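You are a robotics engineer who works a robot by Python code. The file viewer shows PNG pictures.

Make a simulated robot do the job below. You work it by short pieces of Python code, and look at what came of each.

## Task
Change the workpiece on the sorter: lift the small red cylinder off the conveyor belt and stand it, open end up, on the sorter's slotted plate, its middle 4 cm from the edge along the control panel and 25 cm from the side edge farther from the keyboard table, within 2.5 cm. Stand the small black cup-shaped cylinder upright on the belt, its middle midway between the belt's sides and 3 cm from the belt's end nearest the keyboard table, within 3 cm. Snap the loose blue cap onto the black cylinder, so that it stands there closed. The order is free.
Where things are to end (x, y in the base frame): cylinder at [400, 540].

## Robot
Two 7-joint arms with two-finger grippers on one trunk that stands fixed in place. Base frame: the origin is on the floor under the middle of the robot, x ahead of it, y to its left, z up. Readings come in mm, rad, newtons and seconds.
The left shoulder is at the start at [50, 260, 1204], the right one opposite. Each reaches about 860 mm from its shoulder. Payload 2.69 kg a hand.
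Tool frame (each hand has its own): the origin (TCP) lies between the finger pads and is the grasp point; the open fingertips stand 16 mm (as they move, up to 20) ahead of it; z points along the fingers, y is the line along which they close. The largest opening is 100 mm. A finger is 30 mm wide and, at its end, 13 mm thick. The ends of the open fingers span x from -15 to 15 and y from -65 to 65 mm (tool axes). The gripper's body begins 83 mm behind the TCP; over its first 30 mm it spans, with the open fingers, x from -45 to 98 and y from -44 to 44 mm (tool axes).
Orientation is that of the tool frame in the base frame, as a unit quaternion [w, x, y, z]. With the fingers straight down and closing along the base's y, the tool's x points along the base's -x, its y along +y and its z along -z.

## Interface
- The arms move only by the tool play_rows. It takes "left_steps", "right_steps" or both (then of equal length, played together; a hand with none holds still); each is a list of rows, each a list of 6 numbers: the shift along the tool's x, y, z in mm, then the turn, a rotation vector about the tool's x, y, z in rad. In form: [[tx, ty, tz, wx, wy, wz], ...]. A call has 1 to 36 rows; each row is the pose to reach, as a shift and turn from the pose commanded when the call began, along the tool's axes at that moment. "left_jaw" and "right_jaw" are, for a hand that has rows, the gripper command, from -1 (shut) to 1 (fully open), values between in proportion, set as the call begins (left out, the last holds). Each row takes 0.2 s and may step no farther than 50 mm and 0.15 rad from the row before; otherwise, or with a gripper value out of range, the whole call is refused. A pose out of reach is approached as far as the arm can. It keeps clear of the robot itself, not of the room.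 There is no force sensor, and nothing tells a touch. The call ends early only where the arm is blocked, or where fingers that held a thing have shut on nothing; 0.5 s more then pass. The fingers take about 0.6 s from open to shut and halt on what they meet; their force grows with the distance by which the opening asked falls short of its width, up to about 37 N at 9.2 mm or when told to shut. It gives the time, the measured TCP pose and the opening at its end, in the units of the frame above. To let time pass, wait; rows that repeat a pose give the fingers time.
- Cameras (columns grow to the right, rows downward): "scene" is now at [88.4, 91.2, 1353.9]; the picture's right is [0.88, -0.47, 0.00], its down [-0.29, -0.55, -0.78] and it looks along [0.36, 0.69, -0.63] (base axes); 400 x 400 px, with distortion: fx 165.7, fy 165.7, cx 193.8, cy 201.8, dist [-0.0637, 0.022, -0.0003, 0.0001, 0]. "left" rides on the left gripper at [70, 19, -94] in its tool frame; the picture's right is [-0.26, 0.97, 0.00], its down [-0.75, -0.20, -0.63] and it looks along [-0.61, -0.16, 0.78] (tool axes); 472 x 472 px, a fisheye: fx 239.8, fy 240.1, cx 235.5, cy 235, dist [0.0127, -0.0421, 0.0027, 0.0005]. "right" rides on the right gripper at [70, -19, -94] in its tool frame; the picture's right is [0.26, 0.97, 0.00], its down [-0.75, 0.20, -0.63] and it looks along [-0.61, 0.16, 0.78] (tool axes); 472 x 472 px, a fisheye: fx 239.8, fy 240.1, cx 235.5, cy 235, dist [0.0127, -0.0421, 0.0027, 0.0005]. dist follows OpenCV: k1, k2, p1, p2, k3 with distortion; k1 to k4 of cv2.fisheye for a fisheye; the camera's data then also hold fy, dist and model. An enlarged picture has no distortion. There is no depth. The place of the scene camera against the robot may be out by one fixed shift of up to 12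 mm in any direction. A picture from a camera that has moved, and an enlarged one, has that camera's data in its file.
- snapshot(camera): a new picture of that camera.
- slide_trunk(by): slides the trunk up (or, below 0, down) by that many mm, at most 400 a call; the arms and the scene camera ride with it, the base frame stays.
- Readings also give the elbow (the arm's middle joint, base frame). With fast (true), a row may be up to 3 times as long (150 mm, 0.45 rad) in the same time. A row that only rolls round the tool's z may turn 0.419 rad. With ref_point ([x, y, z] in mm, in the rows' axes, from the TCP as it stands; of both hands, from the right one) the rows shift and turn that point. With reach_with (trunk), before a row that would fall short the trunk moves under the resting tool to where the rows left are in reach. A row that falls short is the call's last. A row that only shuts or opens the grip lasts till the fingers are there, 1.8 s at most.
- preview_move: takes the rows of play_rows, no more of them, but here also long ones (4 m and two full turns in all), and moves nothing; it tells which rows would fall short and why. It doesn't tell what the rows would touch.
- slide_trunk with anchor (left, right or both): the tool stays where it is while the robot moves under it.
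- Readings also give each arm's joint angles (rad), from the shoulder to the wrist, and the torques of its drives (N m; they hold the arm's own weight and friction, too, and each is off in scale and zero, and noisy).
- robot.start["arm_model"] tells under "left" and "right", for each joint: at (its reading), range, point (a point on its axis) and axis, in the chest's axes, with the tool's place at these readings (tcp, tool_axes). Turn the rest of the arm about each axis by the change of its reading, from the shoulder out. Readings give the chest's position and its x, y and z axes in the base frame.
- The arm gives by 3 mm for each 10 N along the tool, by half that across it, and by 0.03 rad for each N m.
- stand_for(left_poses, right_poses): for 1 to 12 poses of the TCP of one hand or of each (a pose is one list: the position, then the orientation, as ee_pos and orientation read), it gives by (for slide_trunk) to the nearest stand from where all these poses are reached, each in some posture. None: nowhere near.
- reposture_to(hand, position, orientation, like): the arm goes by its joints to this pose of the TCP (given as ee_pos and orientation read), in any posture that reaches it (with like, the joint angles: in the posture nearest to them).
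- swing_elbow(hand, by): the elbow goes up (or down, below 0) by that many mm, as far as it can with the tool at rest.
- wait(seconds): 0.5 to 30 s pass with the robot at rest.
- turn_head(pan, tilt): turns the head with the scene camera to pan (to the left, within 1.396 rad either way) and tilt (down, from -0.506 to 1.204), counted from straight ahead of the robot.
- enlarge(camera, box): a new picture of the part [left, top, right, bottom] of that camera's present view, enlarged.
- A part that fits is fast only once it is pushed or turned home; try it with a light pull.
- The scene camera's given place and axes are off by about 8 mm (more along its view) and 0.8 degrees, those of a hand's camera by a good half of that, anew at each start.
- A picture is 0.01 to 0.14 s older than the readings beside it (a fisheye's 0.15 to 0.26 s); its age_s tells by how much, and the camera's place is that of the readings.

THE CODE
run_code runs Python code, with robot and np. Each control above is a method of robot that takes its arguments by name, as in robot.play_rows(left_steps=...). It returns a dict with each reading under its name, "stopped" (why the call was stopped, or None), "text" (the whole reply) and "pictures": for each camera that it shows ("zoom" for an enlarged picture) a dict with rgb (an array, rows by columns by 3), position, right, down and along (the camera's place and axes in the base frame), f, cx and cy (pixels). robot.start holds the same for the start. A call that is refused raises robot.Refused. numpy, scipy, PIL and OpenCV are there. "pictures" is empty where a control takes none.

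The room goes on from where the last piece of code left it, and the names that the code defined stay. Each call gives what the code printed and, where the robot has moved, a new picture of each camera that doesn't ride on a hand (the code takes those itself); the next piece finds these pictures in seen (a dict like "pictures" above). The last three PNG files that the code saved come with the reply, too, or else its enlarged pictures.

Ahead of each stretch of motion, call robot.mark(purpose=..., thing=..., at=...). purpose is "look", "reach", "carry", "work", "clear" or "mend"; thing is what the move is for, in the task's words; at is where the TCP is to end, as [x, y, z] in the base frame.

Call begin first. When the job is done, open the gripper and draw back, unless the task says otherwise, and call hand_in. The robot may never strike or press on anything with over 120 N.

Request:
begin()

```text
The code runs in /workdir/runs/start0.
t: 0.0
left_ee_pos: [401.6, 489.1, 1192.4]
left_orientation: [-0.001, -0.001, 1.0, 0.001]
left_gripper_width: 100.1
left_joint angles: [-0.103, 2.1, 0.243, 1.684, 2.107, -1.621, 0.22]
left_joint torques: [7.43, 12.4, 7.04, -3.39, -0.1, -0.02, -0.1]
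left_elbow: [88.0, 541.7, 1369.9]
right_ee_pos: [371.0, 66.7, 1211.5]
right_orientation: [0.0, 0.0, 1.0, 0.0]
right_gripper_width: 100.0
right_joint angles: [1.929, -0.002, -1.311, 1.492, -1.222, 1.841, -1.553]
right_joint torques: [14.74, 2.73, 7.38, -3.15, 0.04, 0.07, 0.01]
right_elbow: [357.1, -242.1, 1323.1]
trunk travel left (down, up): [-262.0, 61.0]
chest position: [-0.2, -0.4, 1204.4]
chest axes: [[1.0, 0.0, 0.0], [0.0, 1.0, 0.0], [0.0, 0.0, 1.0]]
head pan, tilt: [1.084, 0.679]
at 0 s; pictures: scene
```

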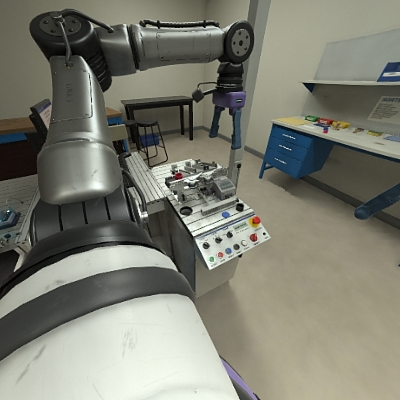

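```python
from PIL import Image
import cv2, json
print(robot.start.keys())
print(robot.start['arm_model'])
def save(p,name,s=1):
    im=Image.fromarray(np.asarray(p['rgb']).astype(np.uint8))
    if s!=1: im=im.resize((int(im.width*s),int(im.height*s)),Image.LANCZOS)
    im.save(name)
z=robot.enlarge(camera='scene',box=[130,140,280,290])
print({k:v for k,v in z['pictures']['zoom'].items() if k!='rgb'}, z['pictures']['zoom']['rgb'].shape)
Z0=z['pictures']['zoom']
save(Z0,'a.png')
l=robot.snapshot(camera='left'); L0=l['pictures']['left']; save(L0,'b.png',2)
print({k:v for k,v in L0.items() if k!='rgb'})
r=robot.snapshot(camera='right'); R0=r['pictures']['right']; save(R0,'c.png',2)
```

```text
dict_keys(['stopped', 'text', 't', 'left_ee_pos', 'left_orientation', 'left_gripper_width', 'left_joint angles', 'left_joint torques', 'left_elbow', 'right_ee_pos', 'right_orientation', 'right_gripper_width', 'right_joint angles', 'right_joint torques', 'right_elbow', 'trunk travel left (down, up)', 'chest position', 'chest axes', 'head pan, tilt', 'pictures', 'arm_model'])
{'left': {'at': [-0.1021, 2.09946, 0.2426, 1.68459, 2.10731, -1.62054, 0.22044], 'range': [[-1.15192, 2.96706], [-0.40143, 2.56563], [-2.56563, 2.56563], [0.03491, 2.51327], [-2.86234, 2.86234], [-2.00713, 2.00713], [-3.00197, 3.00197]], 'point': [[50.0, 191.4, 0.0], [50.0, 260.0, 0.0], [55.1, 345.5, 49.7], [86.7, 542.5, 167.7], [189.8, 537.1, 183.0], [401.8, 489.5, 193.8], [401.8, 489.5, 138.8]], 'axis': [[0.0, -1.0, 0.0], [0.9948, 0.0, -0.102], [-0.0514, -0.8635, -0.5017], [0.1536, 0.4895, -0.8584], [-0.9746, 0.2184, -0.0498], [-0.2187, -0.9758, -0.0001], [0.0, 0.0, 1.0]], 'slides': [False, False, False, False, False, False, False], 'tcp': [401.8, 489.5, -11.2], 'tool_axes': [[-1.0, 0.0, 0.0], [0.0, 1.0, 0.0], [0.0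, 0.0, -1.0]]}, 'right': {'at': [1.92772, -0.00209, -1.31057, 1.49138, -1.22225, 1.84115, -1.55264], 'range': [[-1.15192, 2.96706], [-0.40143, 2.56563], [-2.56563, 2.56563], [0.03491, 2.51327], [-2.86234, 2.86234], [-2.00713, 2.00713], [-3.00197, 3.00197]], 'point': [[50.0, -191.4, 0.0], [50.0, -260.0, 0.0], [142.8, -259.8, 34.6], [357.4, -240.0, 120.1], [374.4, -142.8, 154.1], [370.7, 66.8, 212.2], [370.7, 66.9, 157.2]], 'axis': [[0.0, -1.0, 0.0], [0.3494, 0.0, -0.937], [0.937, 0.0021, 0.3494], [-0.3371, -0.2573, 0.9056], [-0.0172, 0.9635, 0.2673], [-0.9998, -0.0178, -0.0001], [0.0001, 0.0003, -1.0]], 'slides': [False, False, False, False, False, False, False], 'tcp': [370.7, 66.9, 7.2], 'tool_axes': [[-1.0, 0.0003, -0.0001], [0.0003, 1.0, 0.0003], [0.0001, 0.0003, -1.0]]}}
{'position': array([  88.4,   91.2, 1353.9]), 'right': array([ 0.8834, -0.4687,  0.    ]), 'down': array([-0.2943, -0.5547, -0.7783]), 'along': array([ 0.3647,  0.6875, -0.6279]), 'f': 429.6, 'cx': 169.5, 'cy': 163.9, 'age_s': 0.041} (400, 400, 3)
{'position': array([ 330.5,  507.8, 1287. ]), 'right': array([ 2.588e-01,  9.660e-01, -3.000e-04]), 'down': array([ 0.7502, -0.2008,  0.6299]), 'along': array([ 0.6084, -0.1632, -0.7766]), 'f': 239.8, 'cx': 235.5, 'cy': 235.0, 'fy': 240.1, 'dist': array([ 0.0127, -0.0421,  0.0027,  0.0005]), 'model': 'fisheye', 'age_s': 0.185}
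at 0 s; pictures: a.png, b.png, c.png
```

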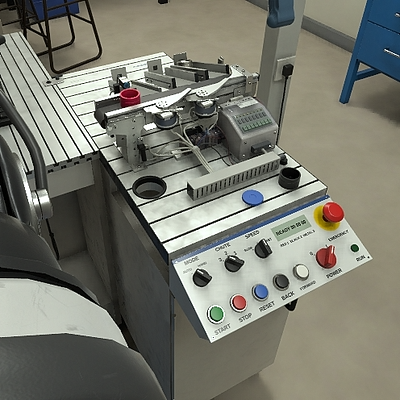

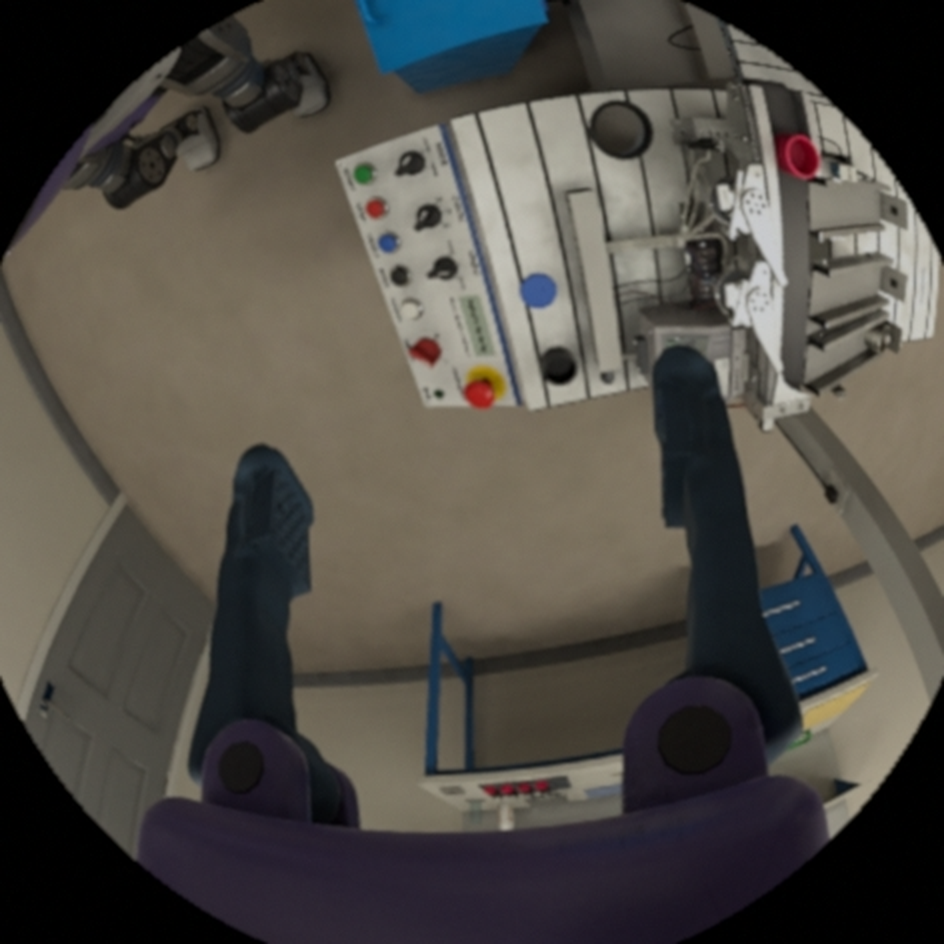

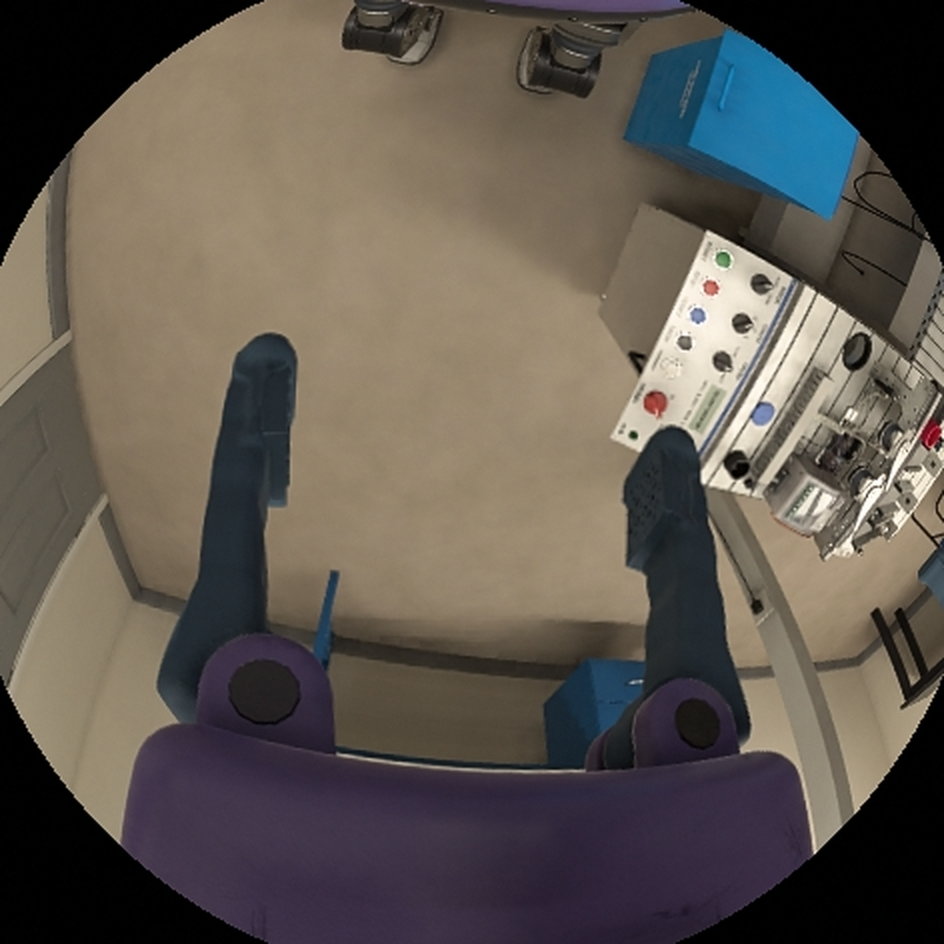

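```python
def zoom(cam,box,name=None,s=2):
    p=robot.enlarge(camera=cam,box=box)['pictures']['zoom']
    if name: save(p,name,s)
    return p
def info(p): return {k:v for k,v in p.items() if k!='rgb'}, p['rgb'].shape
S1=zoom('scene',[160,155,225,220],'a.png')
S2=zoom('scene',[195,175,260,240],'b.png')
L1=zoom('left',[210,20,430,240],'c.png')
print(info(S1),info(S2),info(L1))
```

```text
({'position': array([  88.4,   91.2, 1353.9]), 'right': array([ 0.8834, -0.4687,  0.    ]), 'down': array([-0.2943, -0.5547, -0.7783]), 'along': array([ 0.3647,  0.6875, -0.6279]), 'f': 1013.1, 'cx': 207.9, 'cy': 288.1, 'age_s': 0.041}, (400, 400, 3)) ({'position': array([  88.4,   91.2, 1353.9]), 'right': array([ 0.8834, -0.4687,  0.    ]), 'down': array([-0.2943, -0.5547, -0.7783]), 'along': array([ 0.3647,  0.6875, -0.6279]), 'f': 1006.3, 'cx': -7.5, 'cy': 164.8, 'age_s': 0.041}, (400, 400, 3)) ({'position': array([ 330.5,  507.8, 1287. ]), 'right': array([ 2.588e-01,  9.660e-01, -3.000e-04]), 'down': array([ 0.7502, -0.2008,  0.6299]), 'along': array([ 0.6084, -0.1632, -0.7766]), 'f': 205.3, 'cx': 31.5, 'cy': 440.2, 'age_s': 0.185}, (472, 472, 3))
at 0 s; pictures: a.png, b.png, c.png
```

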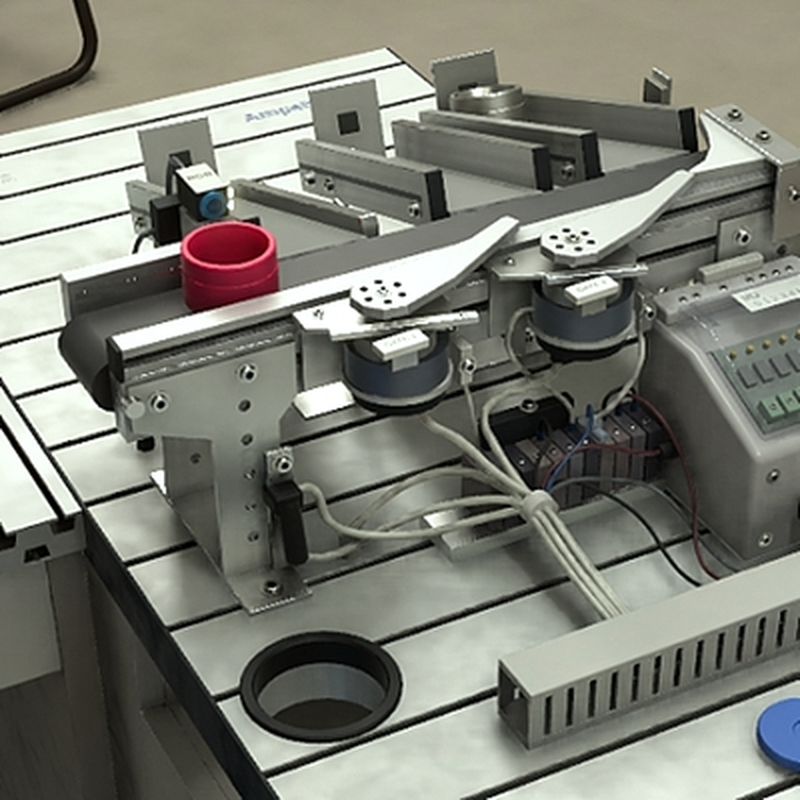

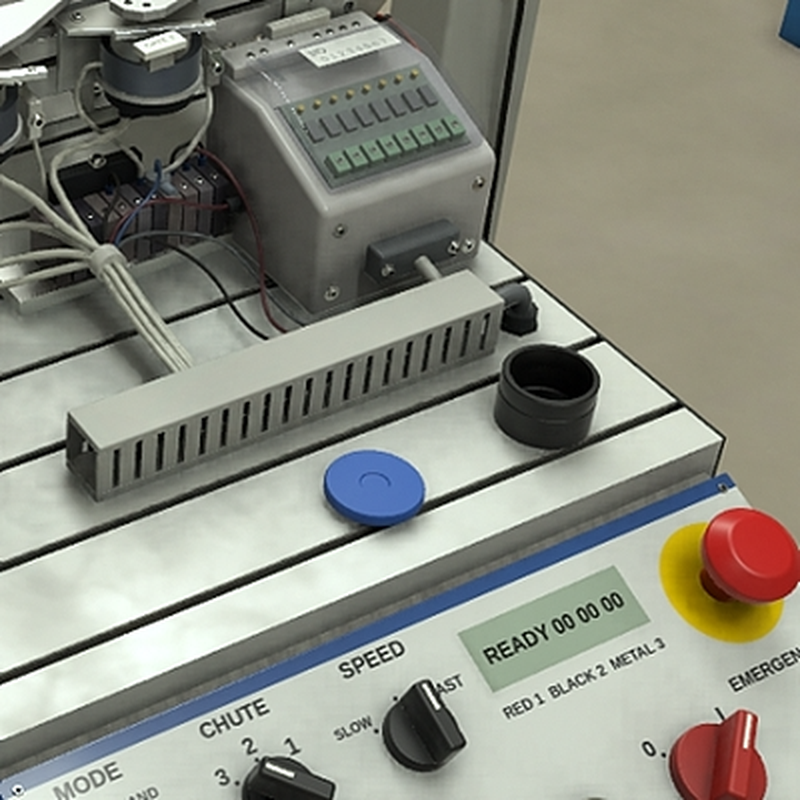

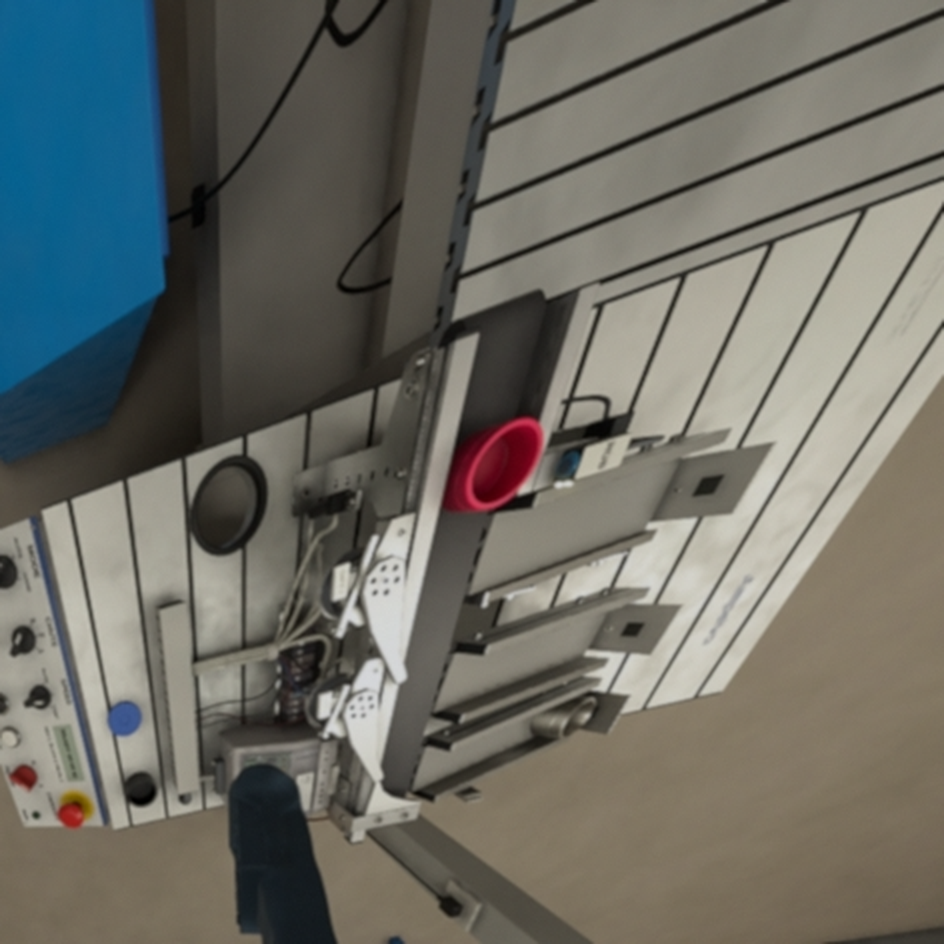

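```python
def Rm(p): return np.array([p['right'],p['down'],p['along']],float).T  # cam->base
def ray(p,u,v):
    K=np.array([[p['f'],0,p['cx']],[0,p.get('fy',p['f']),p['cy']],[0,0,1]],float)
    pt=np.array([[[u,v]]],float)
    if 'dist' in p and p.get('model')=='fisheye':
        x,y=(u-K[0,2])/K[0,0],(v-K[1,2])/K[1,1]
        td=np.hypot(x,y); k=p['dist']; th=td
        for _ in range(30):
            f=th*(1+k[0]*th**2+k[1]*th**4+k[2]*th**6+k[3]*th**8)-td
            df=1+3*k[0]*th**2+5*k[1]*th**4+7*k[2]*th**6+9*k[3]*th**8
            th-=f/df
        d=np.array([x/td*np.sin(th),y/td*np.sin(th),np.cos(th)])
    elif 'dist' in p:
        x,y=cv2.undistortPoints(pt,K,np.array(p['dist'],float))[0,0]; d=np.array([x,y,1])
    else: d=np.array([(u-K[0,2])/K[0,0],(v-K[1,2])/K[1,1],1])
    d=Rm(p)@d
    return np.array(p['position'],float),d/np.linalg.norm(d)
def proj(p,X):
    X=np.atleast_2d(np.array(X,float)); c=(X-np.array(p['position']))@Rm(p)
    fx,fy=p['f'],p.get('fy',p['f'])
    if 'dist' in p and p.get('model')=='fisheye':
        r=np.hypot(c[:,0],c[:,1])+1e-9; th=np.arctan2(r,c[:,2]); k=p['dist']
        td=th*(1+k[0]*th**2+k[1]*th**4+k[2]*th**6+k[3]*th**8)
        x,y=c[:,0]/r*td,c[:,1]/r*td
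    else:
        x,y=c[:,0]/c[:,2],c[:,1]/c[:,2]
        if 'dist' in p:
            k=p['dist']; r2=x*x+y*y; s=1+k[0]*r2+k[1]*r2**2+k[4]*r2**3
            x,y=x*s+2*k[2]*x*y+k[3]*(r2+2*x*x), y*s+k[2]*(r2+2*y*y)+2*k[3]*x*y
    return np.stack([fx*x+p['cx'],fy*y+p['cy']],1)
def tri(*obs):
    A=np.zeros((3,3));b=np.zeros(3);rs=[]
    for p,u,v in obs:
        o,d=ray(p,u,v);M=np.eye(3)-np.outer(d,d);A+=M;b+=M@o;rs.append((o,M))
    X=np.linalg.solve(A,b)
    return X.round(1),[round(float(np.linalg.norm(M@(X-o))),1) for o,M in rs]
def onz(p,u,v,z):
    o,d=ray(p,u,v);return o+d*(z-o[2])/d[2]
def h(u,v,s=2): return ((u+.5)/s-.5,(v+.5)/s-.5)
print('cap',tri((S2,*h(374,483)),(L0,*h(539,290)),(R0,*h(763,413))))
print('black top',tri((S2,*h(551,374)),(L0,*h(560,368)),(R0,*h(740,465))))
print('red top',tri((S1,*h(228,245)),(L1,*h(504,464))))
print('corner far',tri((S2,*h(724,438)),(L0,*h(528,410)),(R0,*h(704,485))))
print('corner near',tri((Z0,162,243),(L0,*h(451,120)),(R0,*h(806,284))))
print('grommet',tri((S1,*h(321,684)),(L0,*h(621,129)),(R0,*h(858,350))))
print('back corner',tri((S1,*h(388,48)),(L1,*h(724,692))))
```

```text
cap (array([497.6, 535.4, 795.6]), [6.9, 1.2, 7.5])
black top (array([585. , 538.9, 813.3]), [9.0, 2.1, 10.3])
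red top (array([361.4, 770.9, 940.3]), [0.6, 0.6])
corner far (array([634.2, 492.7, 806.7]), [6.2, 2.5, 5.3])
corner near (array([298.3, 497.9, 800.5]), [15.3, 3.3, 13.6])
grommet (array([340.7, 655. , 791.6]), [6.8, 1.4, 7.9])
back corner (array([ 637. , 1169.9,  809. ]), [3.0, 3.0])
at 0 s; pictures: none, as the robot has not moved
```

```python
def zoomat(cam,full,X,size=79):
    u,v=proj(full,X)[0]; n=full['rgb'].shape[0]
    l=int(round(min(max(u-size/2,0),n-size))); t=int(round(min(max(v-size/2,0),n-size)))
    return zoom(cam,[l,t,l+size,t+size])
def ortho(p,cx,cy,z,half=60,res=6,grid=10):
    n=int(2*half*res)
    xs=cx+(np.arange(n)-n/2+.5)/res; ys=cy-(np.arange(n)-n/2+.5)/res
    X,Y=np.meshgrid(xs,ys); P=np.stack([X.ravel(),Y.ravel(),np.full(X.size,z)],1)
    uv=proj(p,P).astype(np.float32)
    im=cv2.remap(np.asarray(p['rgb']).astype(np.uint8),uv[:,0].reshape(n,n),uv[:,1].reshape(n,n),cv2.INTER_CUBIC)
    if grid:
        for g in range(int(np.ceil((cx-half)/grid)),int((cx+half)//grid)+1):
            u=int(round((g*grid-cx)*res+n/2-.5)); cv2.line(im,(u,0),(u,8),(255,255,0),1)
            if g%2==0: cv2.putText(im,str(g*grid),(u-12,20),0,.38,(255,0,0),1)
            for g2 in range(int(np.ceil((cy-half)/grid)),int((cy+half)//grid)+1):
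                v=int(round(-(g2*grid-cy)*res+n/2-.5)); cv2.circle(im,(u,v),1,(0,255,0),-1)
        for g2 in range(int(np.ceil((cy-half)/grid)),int((cy+half)//grid)+1):
            v=int(round(-(g2*grid-cy)*res+n/2-.5))
            if g2%2==0: cv2.putText(im,str(g2*grid),(0,v+4),0,.38,(255,0,0),1)
    return im
def sv(im,name): Image.fromarray(im).save(name)
S0=robot.start['pictures']['scene']
pts={'cap':[497,535,800],'black':[585,539,815],'red':[361,771,935],'cn':[300,497,800],'cf':[634,493,805],'grom':[340,655,800],'beltend':[300,771,915],'panel':[400,440,770],'gate':[440,730,930]}
V0={}
for k,X in pts.items():
    V0[k]={'s':zoomat('scene',S0,X,67),'l':zoomat('left',L0,X),'r':zoomat('right',R0,X)}
for k,n in [('cap','a.png'),('black','b.png'),('red','c.png')]:
    sv(np.hstack([cv2.resize(V0[k][c]['rgb'],(600,600),interpolation=cv2.INTER_CUBIC) for c in 'slr']),n)
```

```text
at 0 s; pictures: a.png, b.png, c.png
```

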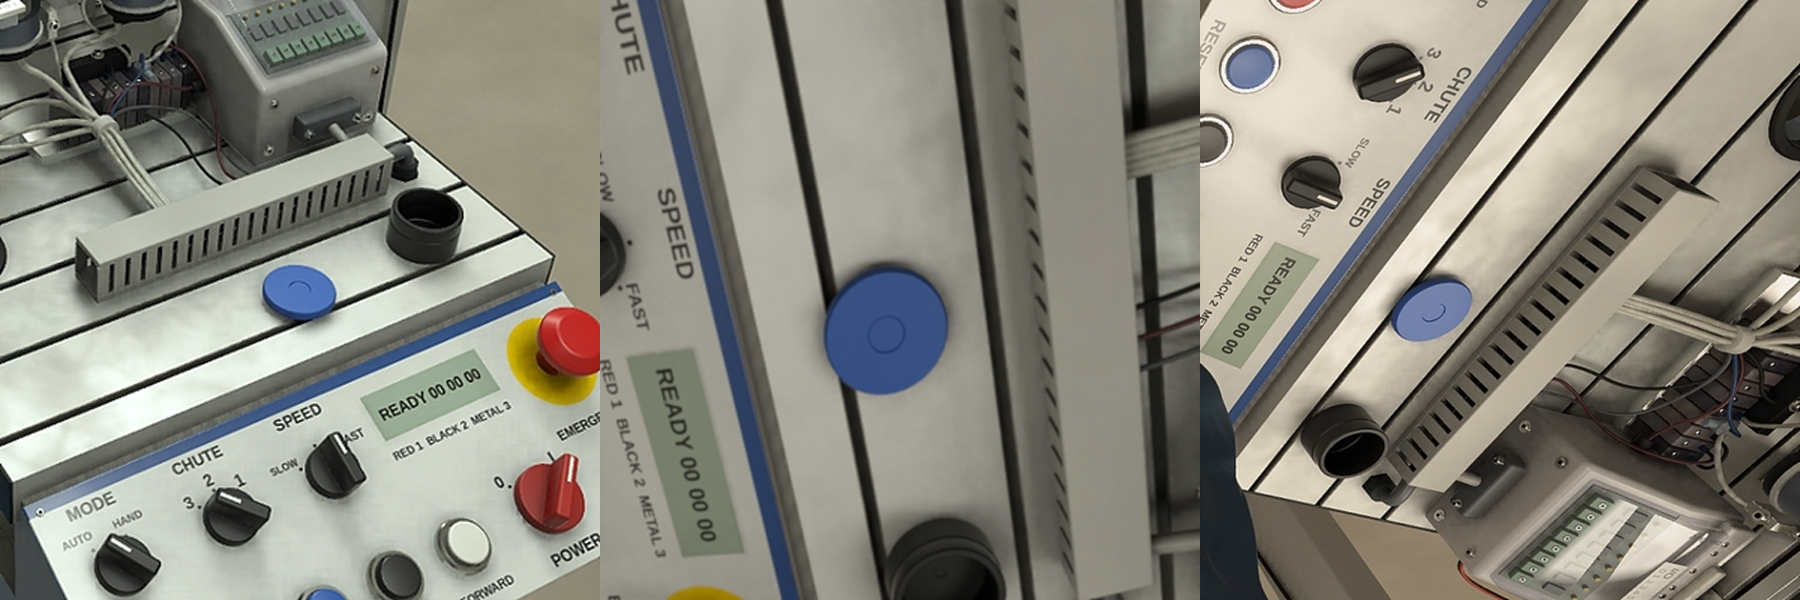

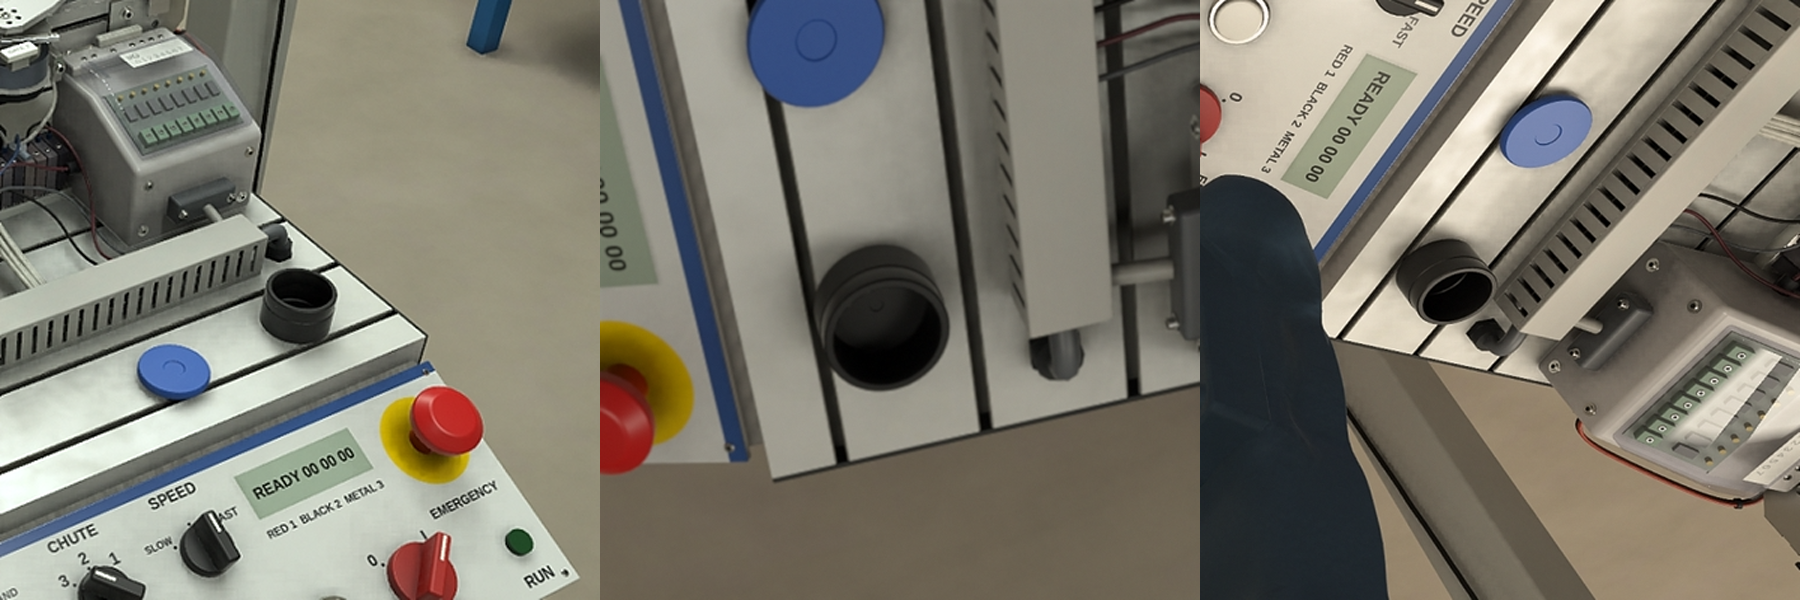

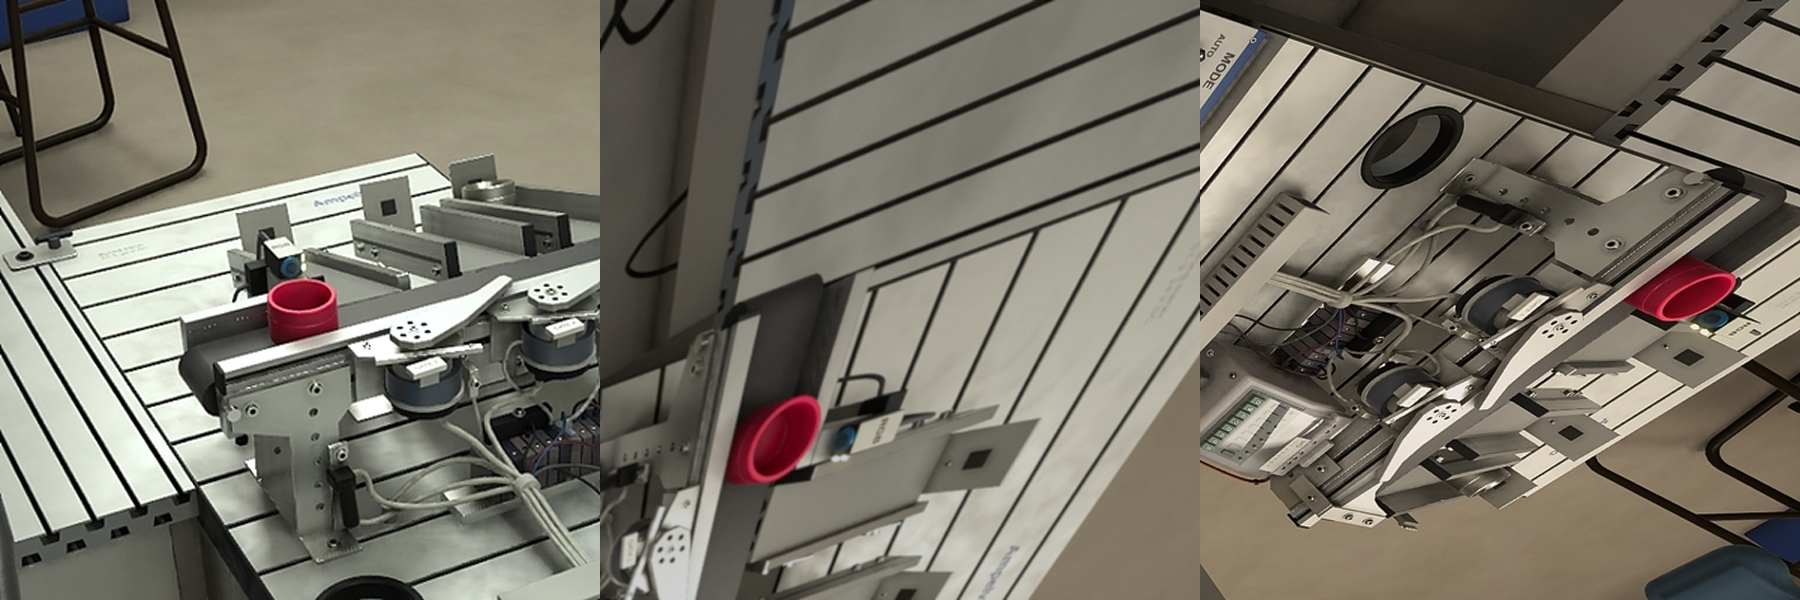

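```python
sv(np.hstack([ortho(V0['black'][c],590,540,795,75,4) for c in 'slr']),'a.png')
sv(np.hstack([ortho(V0['cn'][c],330,530,795,75,4) for c in 'slr']),'b.png')
sv(np.hstack([ortho(V0['red'][c],360,770,930,75,4) for c in 'slr']),'c.png')
```

```text
at 0 s; pictures: a.png, b.png, c.png
```

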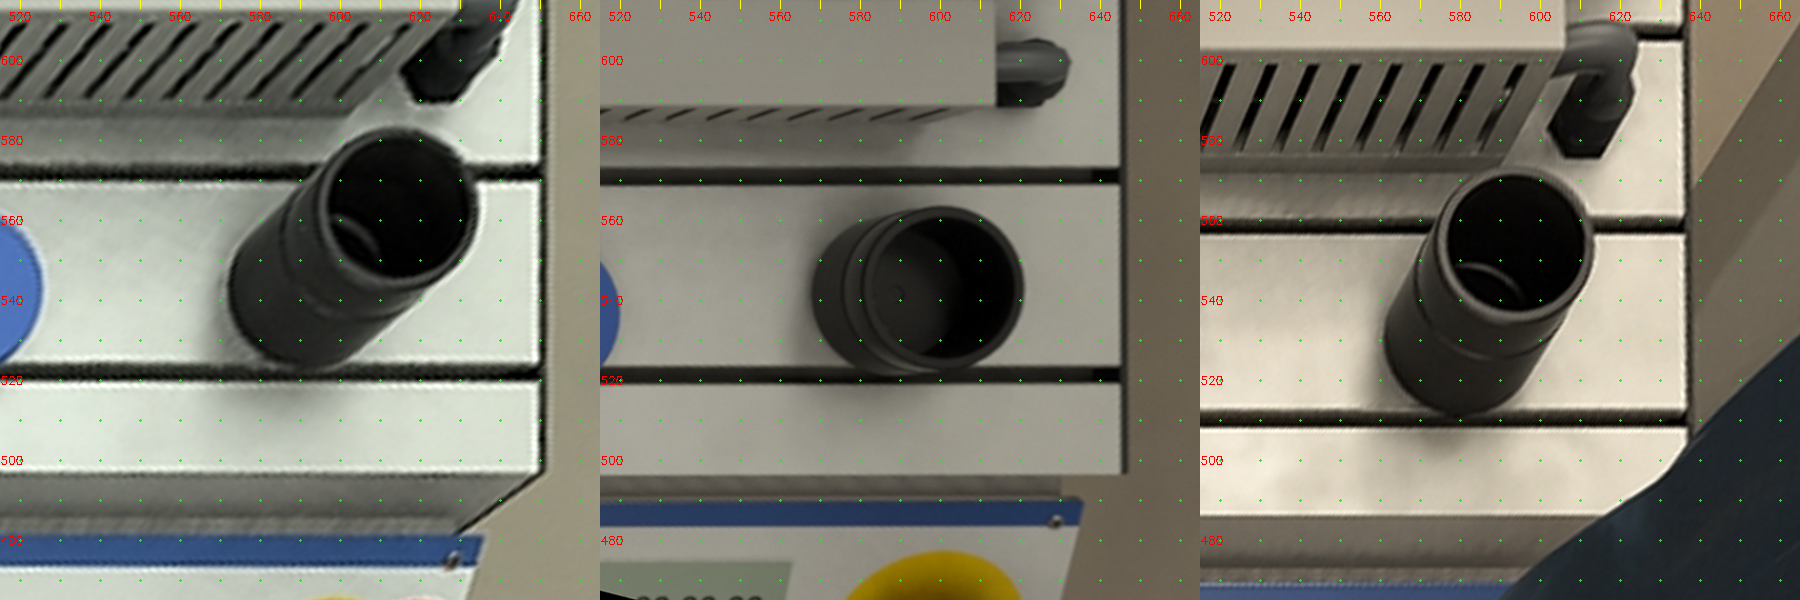

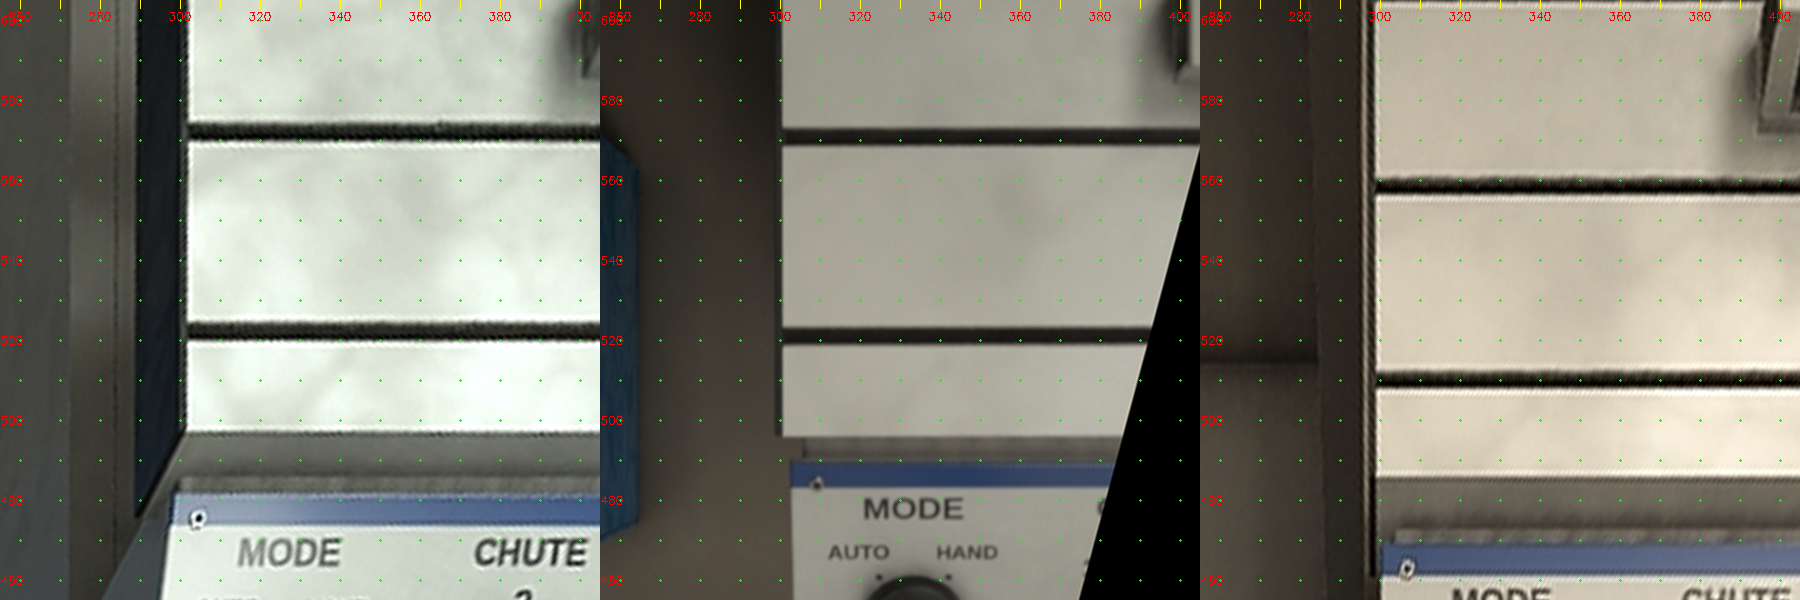

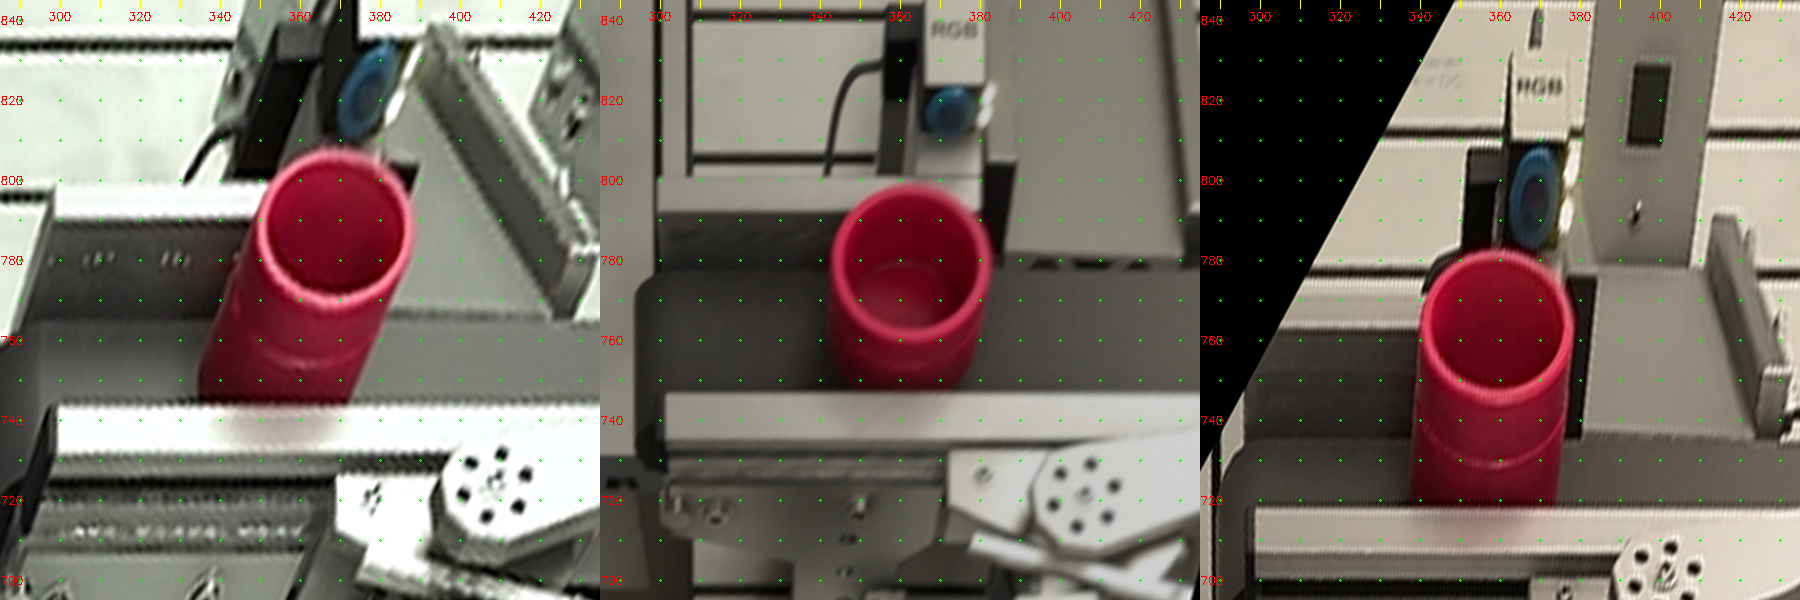

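```python
from scipy.spatial.transform import Rotation as Rot
import time
def rays(p,U,V):
    x,y=(U-p['cx'])/p['f'],(V-p['cy'])/p.get('fy',p['f'])
    if p.get('model')=='fisheye':
        td=np.hypot(x,y)+1e-12;k=p['dist'];th=td.copy()
        for _ in range(8):
            th-=(th*(1+k[0]*th**2+k[1]*th**4+k[2]*th**6+k[3]*th**8)-td)/(1+3*k[0]*th**2+5*k[1]*th**4+7*k[2]*th**6+9*k[3]*th**8)
        d=np.stack([x/td*np.sin(th),y/td*np.sin(th),np.cos(th)],-1)
    else:
        if 'dist' in p:
            k=p['dist'];x0,y0=x.copy(),y.copy()
            for _ in range(12):
                r2=x*x+y*y;s=1+k[0]*r2+k[1]*r2**2+k[4]*r2**3
                x,y=(x0-(2*k[2]*x*y+k[3]*(r2+2*x*x)))/s,(y0-(k[2]*(r2+2*y*y)+2*k[3]*x*y))/s
        d=np.stack([x,y,np.ones_like(x)],-1); d/=np.linalg.norm(d,axis=-1,keepdims=True)
    return d   # camera axes
def hires(cam,box,S=5,T=72):
    r=robot.snapshot(camera=cam); full=r['pictures'][cam]; n=full['rgb'].shape[0]
    H=dict(full); H['f']=full['f']*S;H['fy']=full['fy']*S;H['cx']=(full['cx']+.5)*S-.5;H['cy']=(full['cy']+.5)*S-.5
    im=cv2.resize(np.asarray(full['rgb']).astype(np.uint8),(n*S,n*S),interpolation=cv2.INTER_CUBIC)
    for t in range(box[1],box[3],T):
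        for l in range(box[0],box[2],T):
            r_,b_=min(l+T,n),min(t+T,n)
            l2,t2=min(max(l-4,0),n-T-8),min(max(t-4,0),n-T-8)
            try: z=zoom(cam,[l2,t2,l2+T+8,t2+T+8])
            except robot.Refused as e: continue
            U,V=np.meshgrid(np.arange(l*S,r_*S,dtype=float),np.arange(t*S,b_*S,dtype=float))
            d=rays(H,U,V)@(Rm(H).T@Rm(z))
            u=(d[...,0]/d[...,2]*z['f']+z['cx']).astype(np.float32);v=(d[...,1]/d[...,2]*z.get('fy',z['f'])+z['cy']).astype(np.float32)
            m=(d[...,2]>0.05)&(u>0)&(v>0)&(u<z['rgb'].shape[1]-1)&(v<z['rgb'].shape[0]-1)
            w=cv2.remap(np.asarray(z['rgb']).astype(np.uint8),u,v,cv2.INTER_CUBIC)
            sub=im[t*S:b_*S,l*S:r_*S]; sub[m]=w[m]
    H['rgb']=im; H['read']={k:v for k,v in r.items() if k not in('pictures','text')}
    return H
t0=time.time()
HL0=hires('left',[90,10,472,298]); HS0=hires('scene',[140,130,284,274],S=5); HR0=hires('right',[290,90,472,300])
print(time.time()-t0, HL0['read'])
sv(HL0['rgb'][50:1500,450:2360],'a.png')
Rg=np.array([[0,-1,0],[-1,0,0],[0,0,-1.]]).T
def quat(R): q=Rot.from_matrix(R).as_quat(); return [q[3],q[0],q[1],q[2]]
qg=quat(Rg); print(qg)
poses=[[361,770,940],[361,770,1030],[400,537,815],[497,537,808],[588,541,815],[588,541,900],[323,770,935]]
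print(robot.stand_for(left_poses=[p+qg for p in poses])['text'])
```

```text
26.13913369178772 {'stopped': None, 'taken': ''}
[np.float64(0.0), np.float64(0.7071067811865475), np.float64(-0.7071067811865475), np.float64(0.0)]
by: -100.0
at 0 s; pictures: scene, a.png
```

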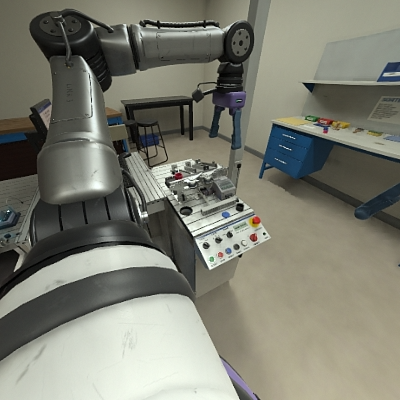

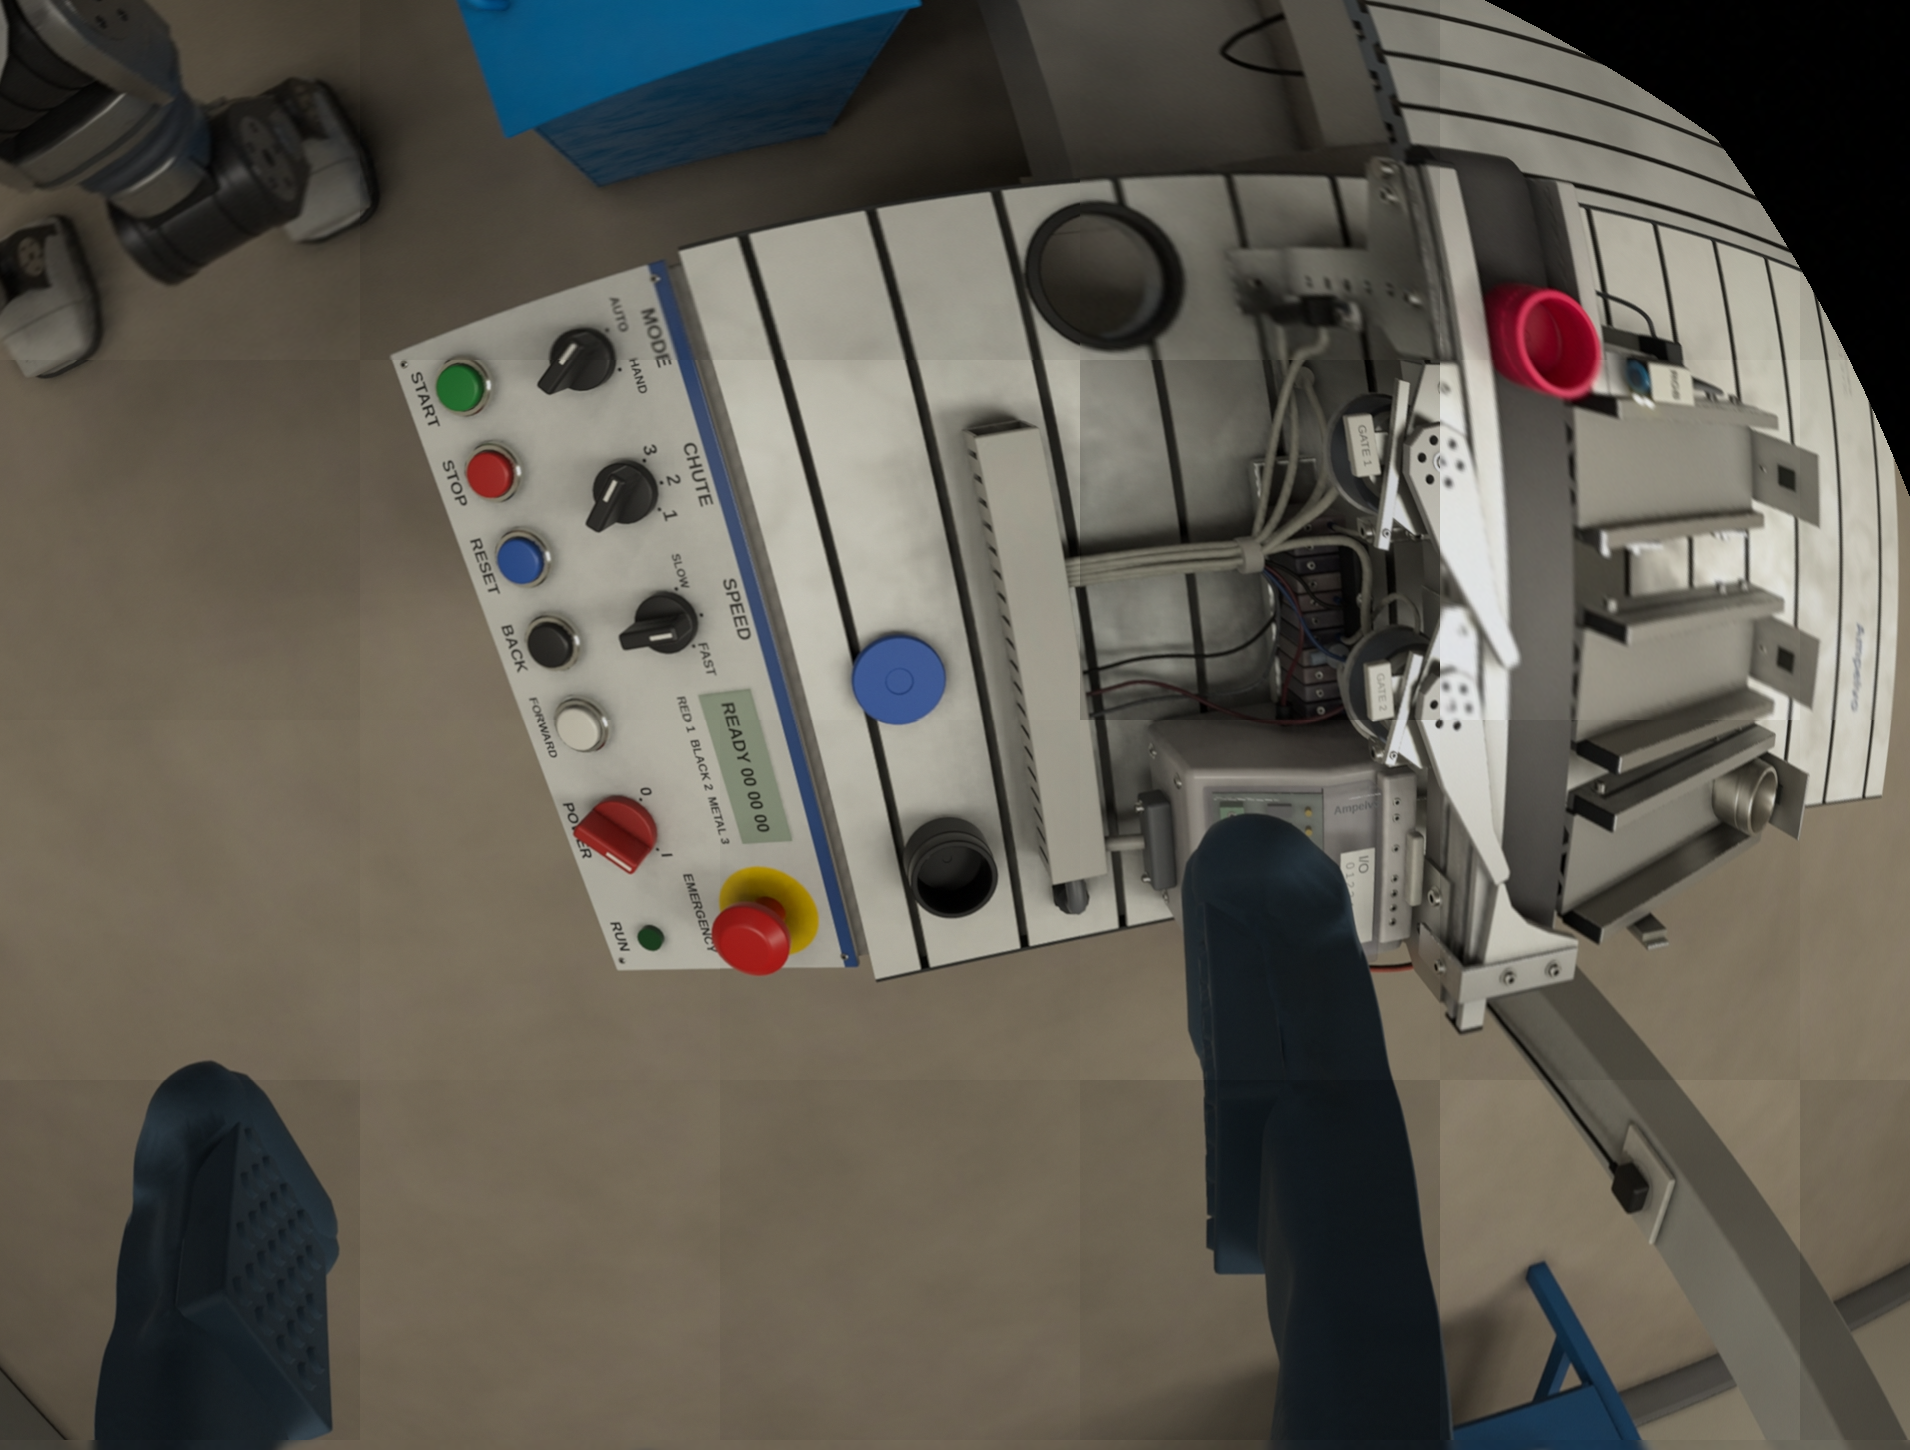

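```python
print('plug',tri((Z0,288,70),(L0,*h(832,493)),(R0,*h(757,607))))
A=zoom('scene',[0,70,200,270],'a.png')
B=zoom('right',[330,20,472,162],'b.png')
sv(HS0['rgb'][650:1370,700:1420],'c.png')
print(robot.start['text'][:50])
```

```text
plug (array([1141.7, 1167. ,  620.4]), [14.2, 5.8, 12.4])
t: 0.0
left_ee_pos: [401.6, 489.1, 1192.4]
left_or
at 0 s; pictures: a.png, b.png, c.png
```

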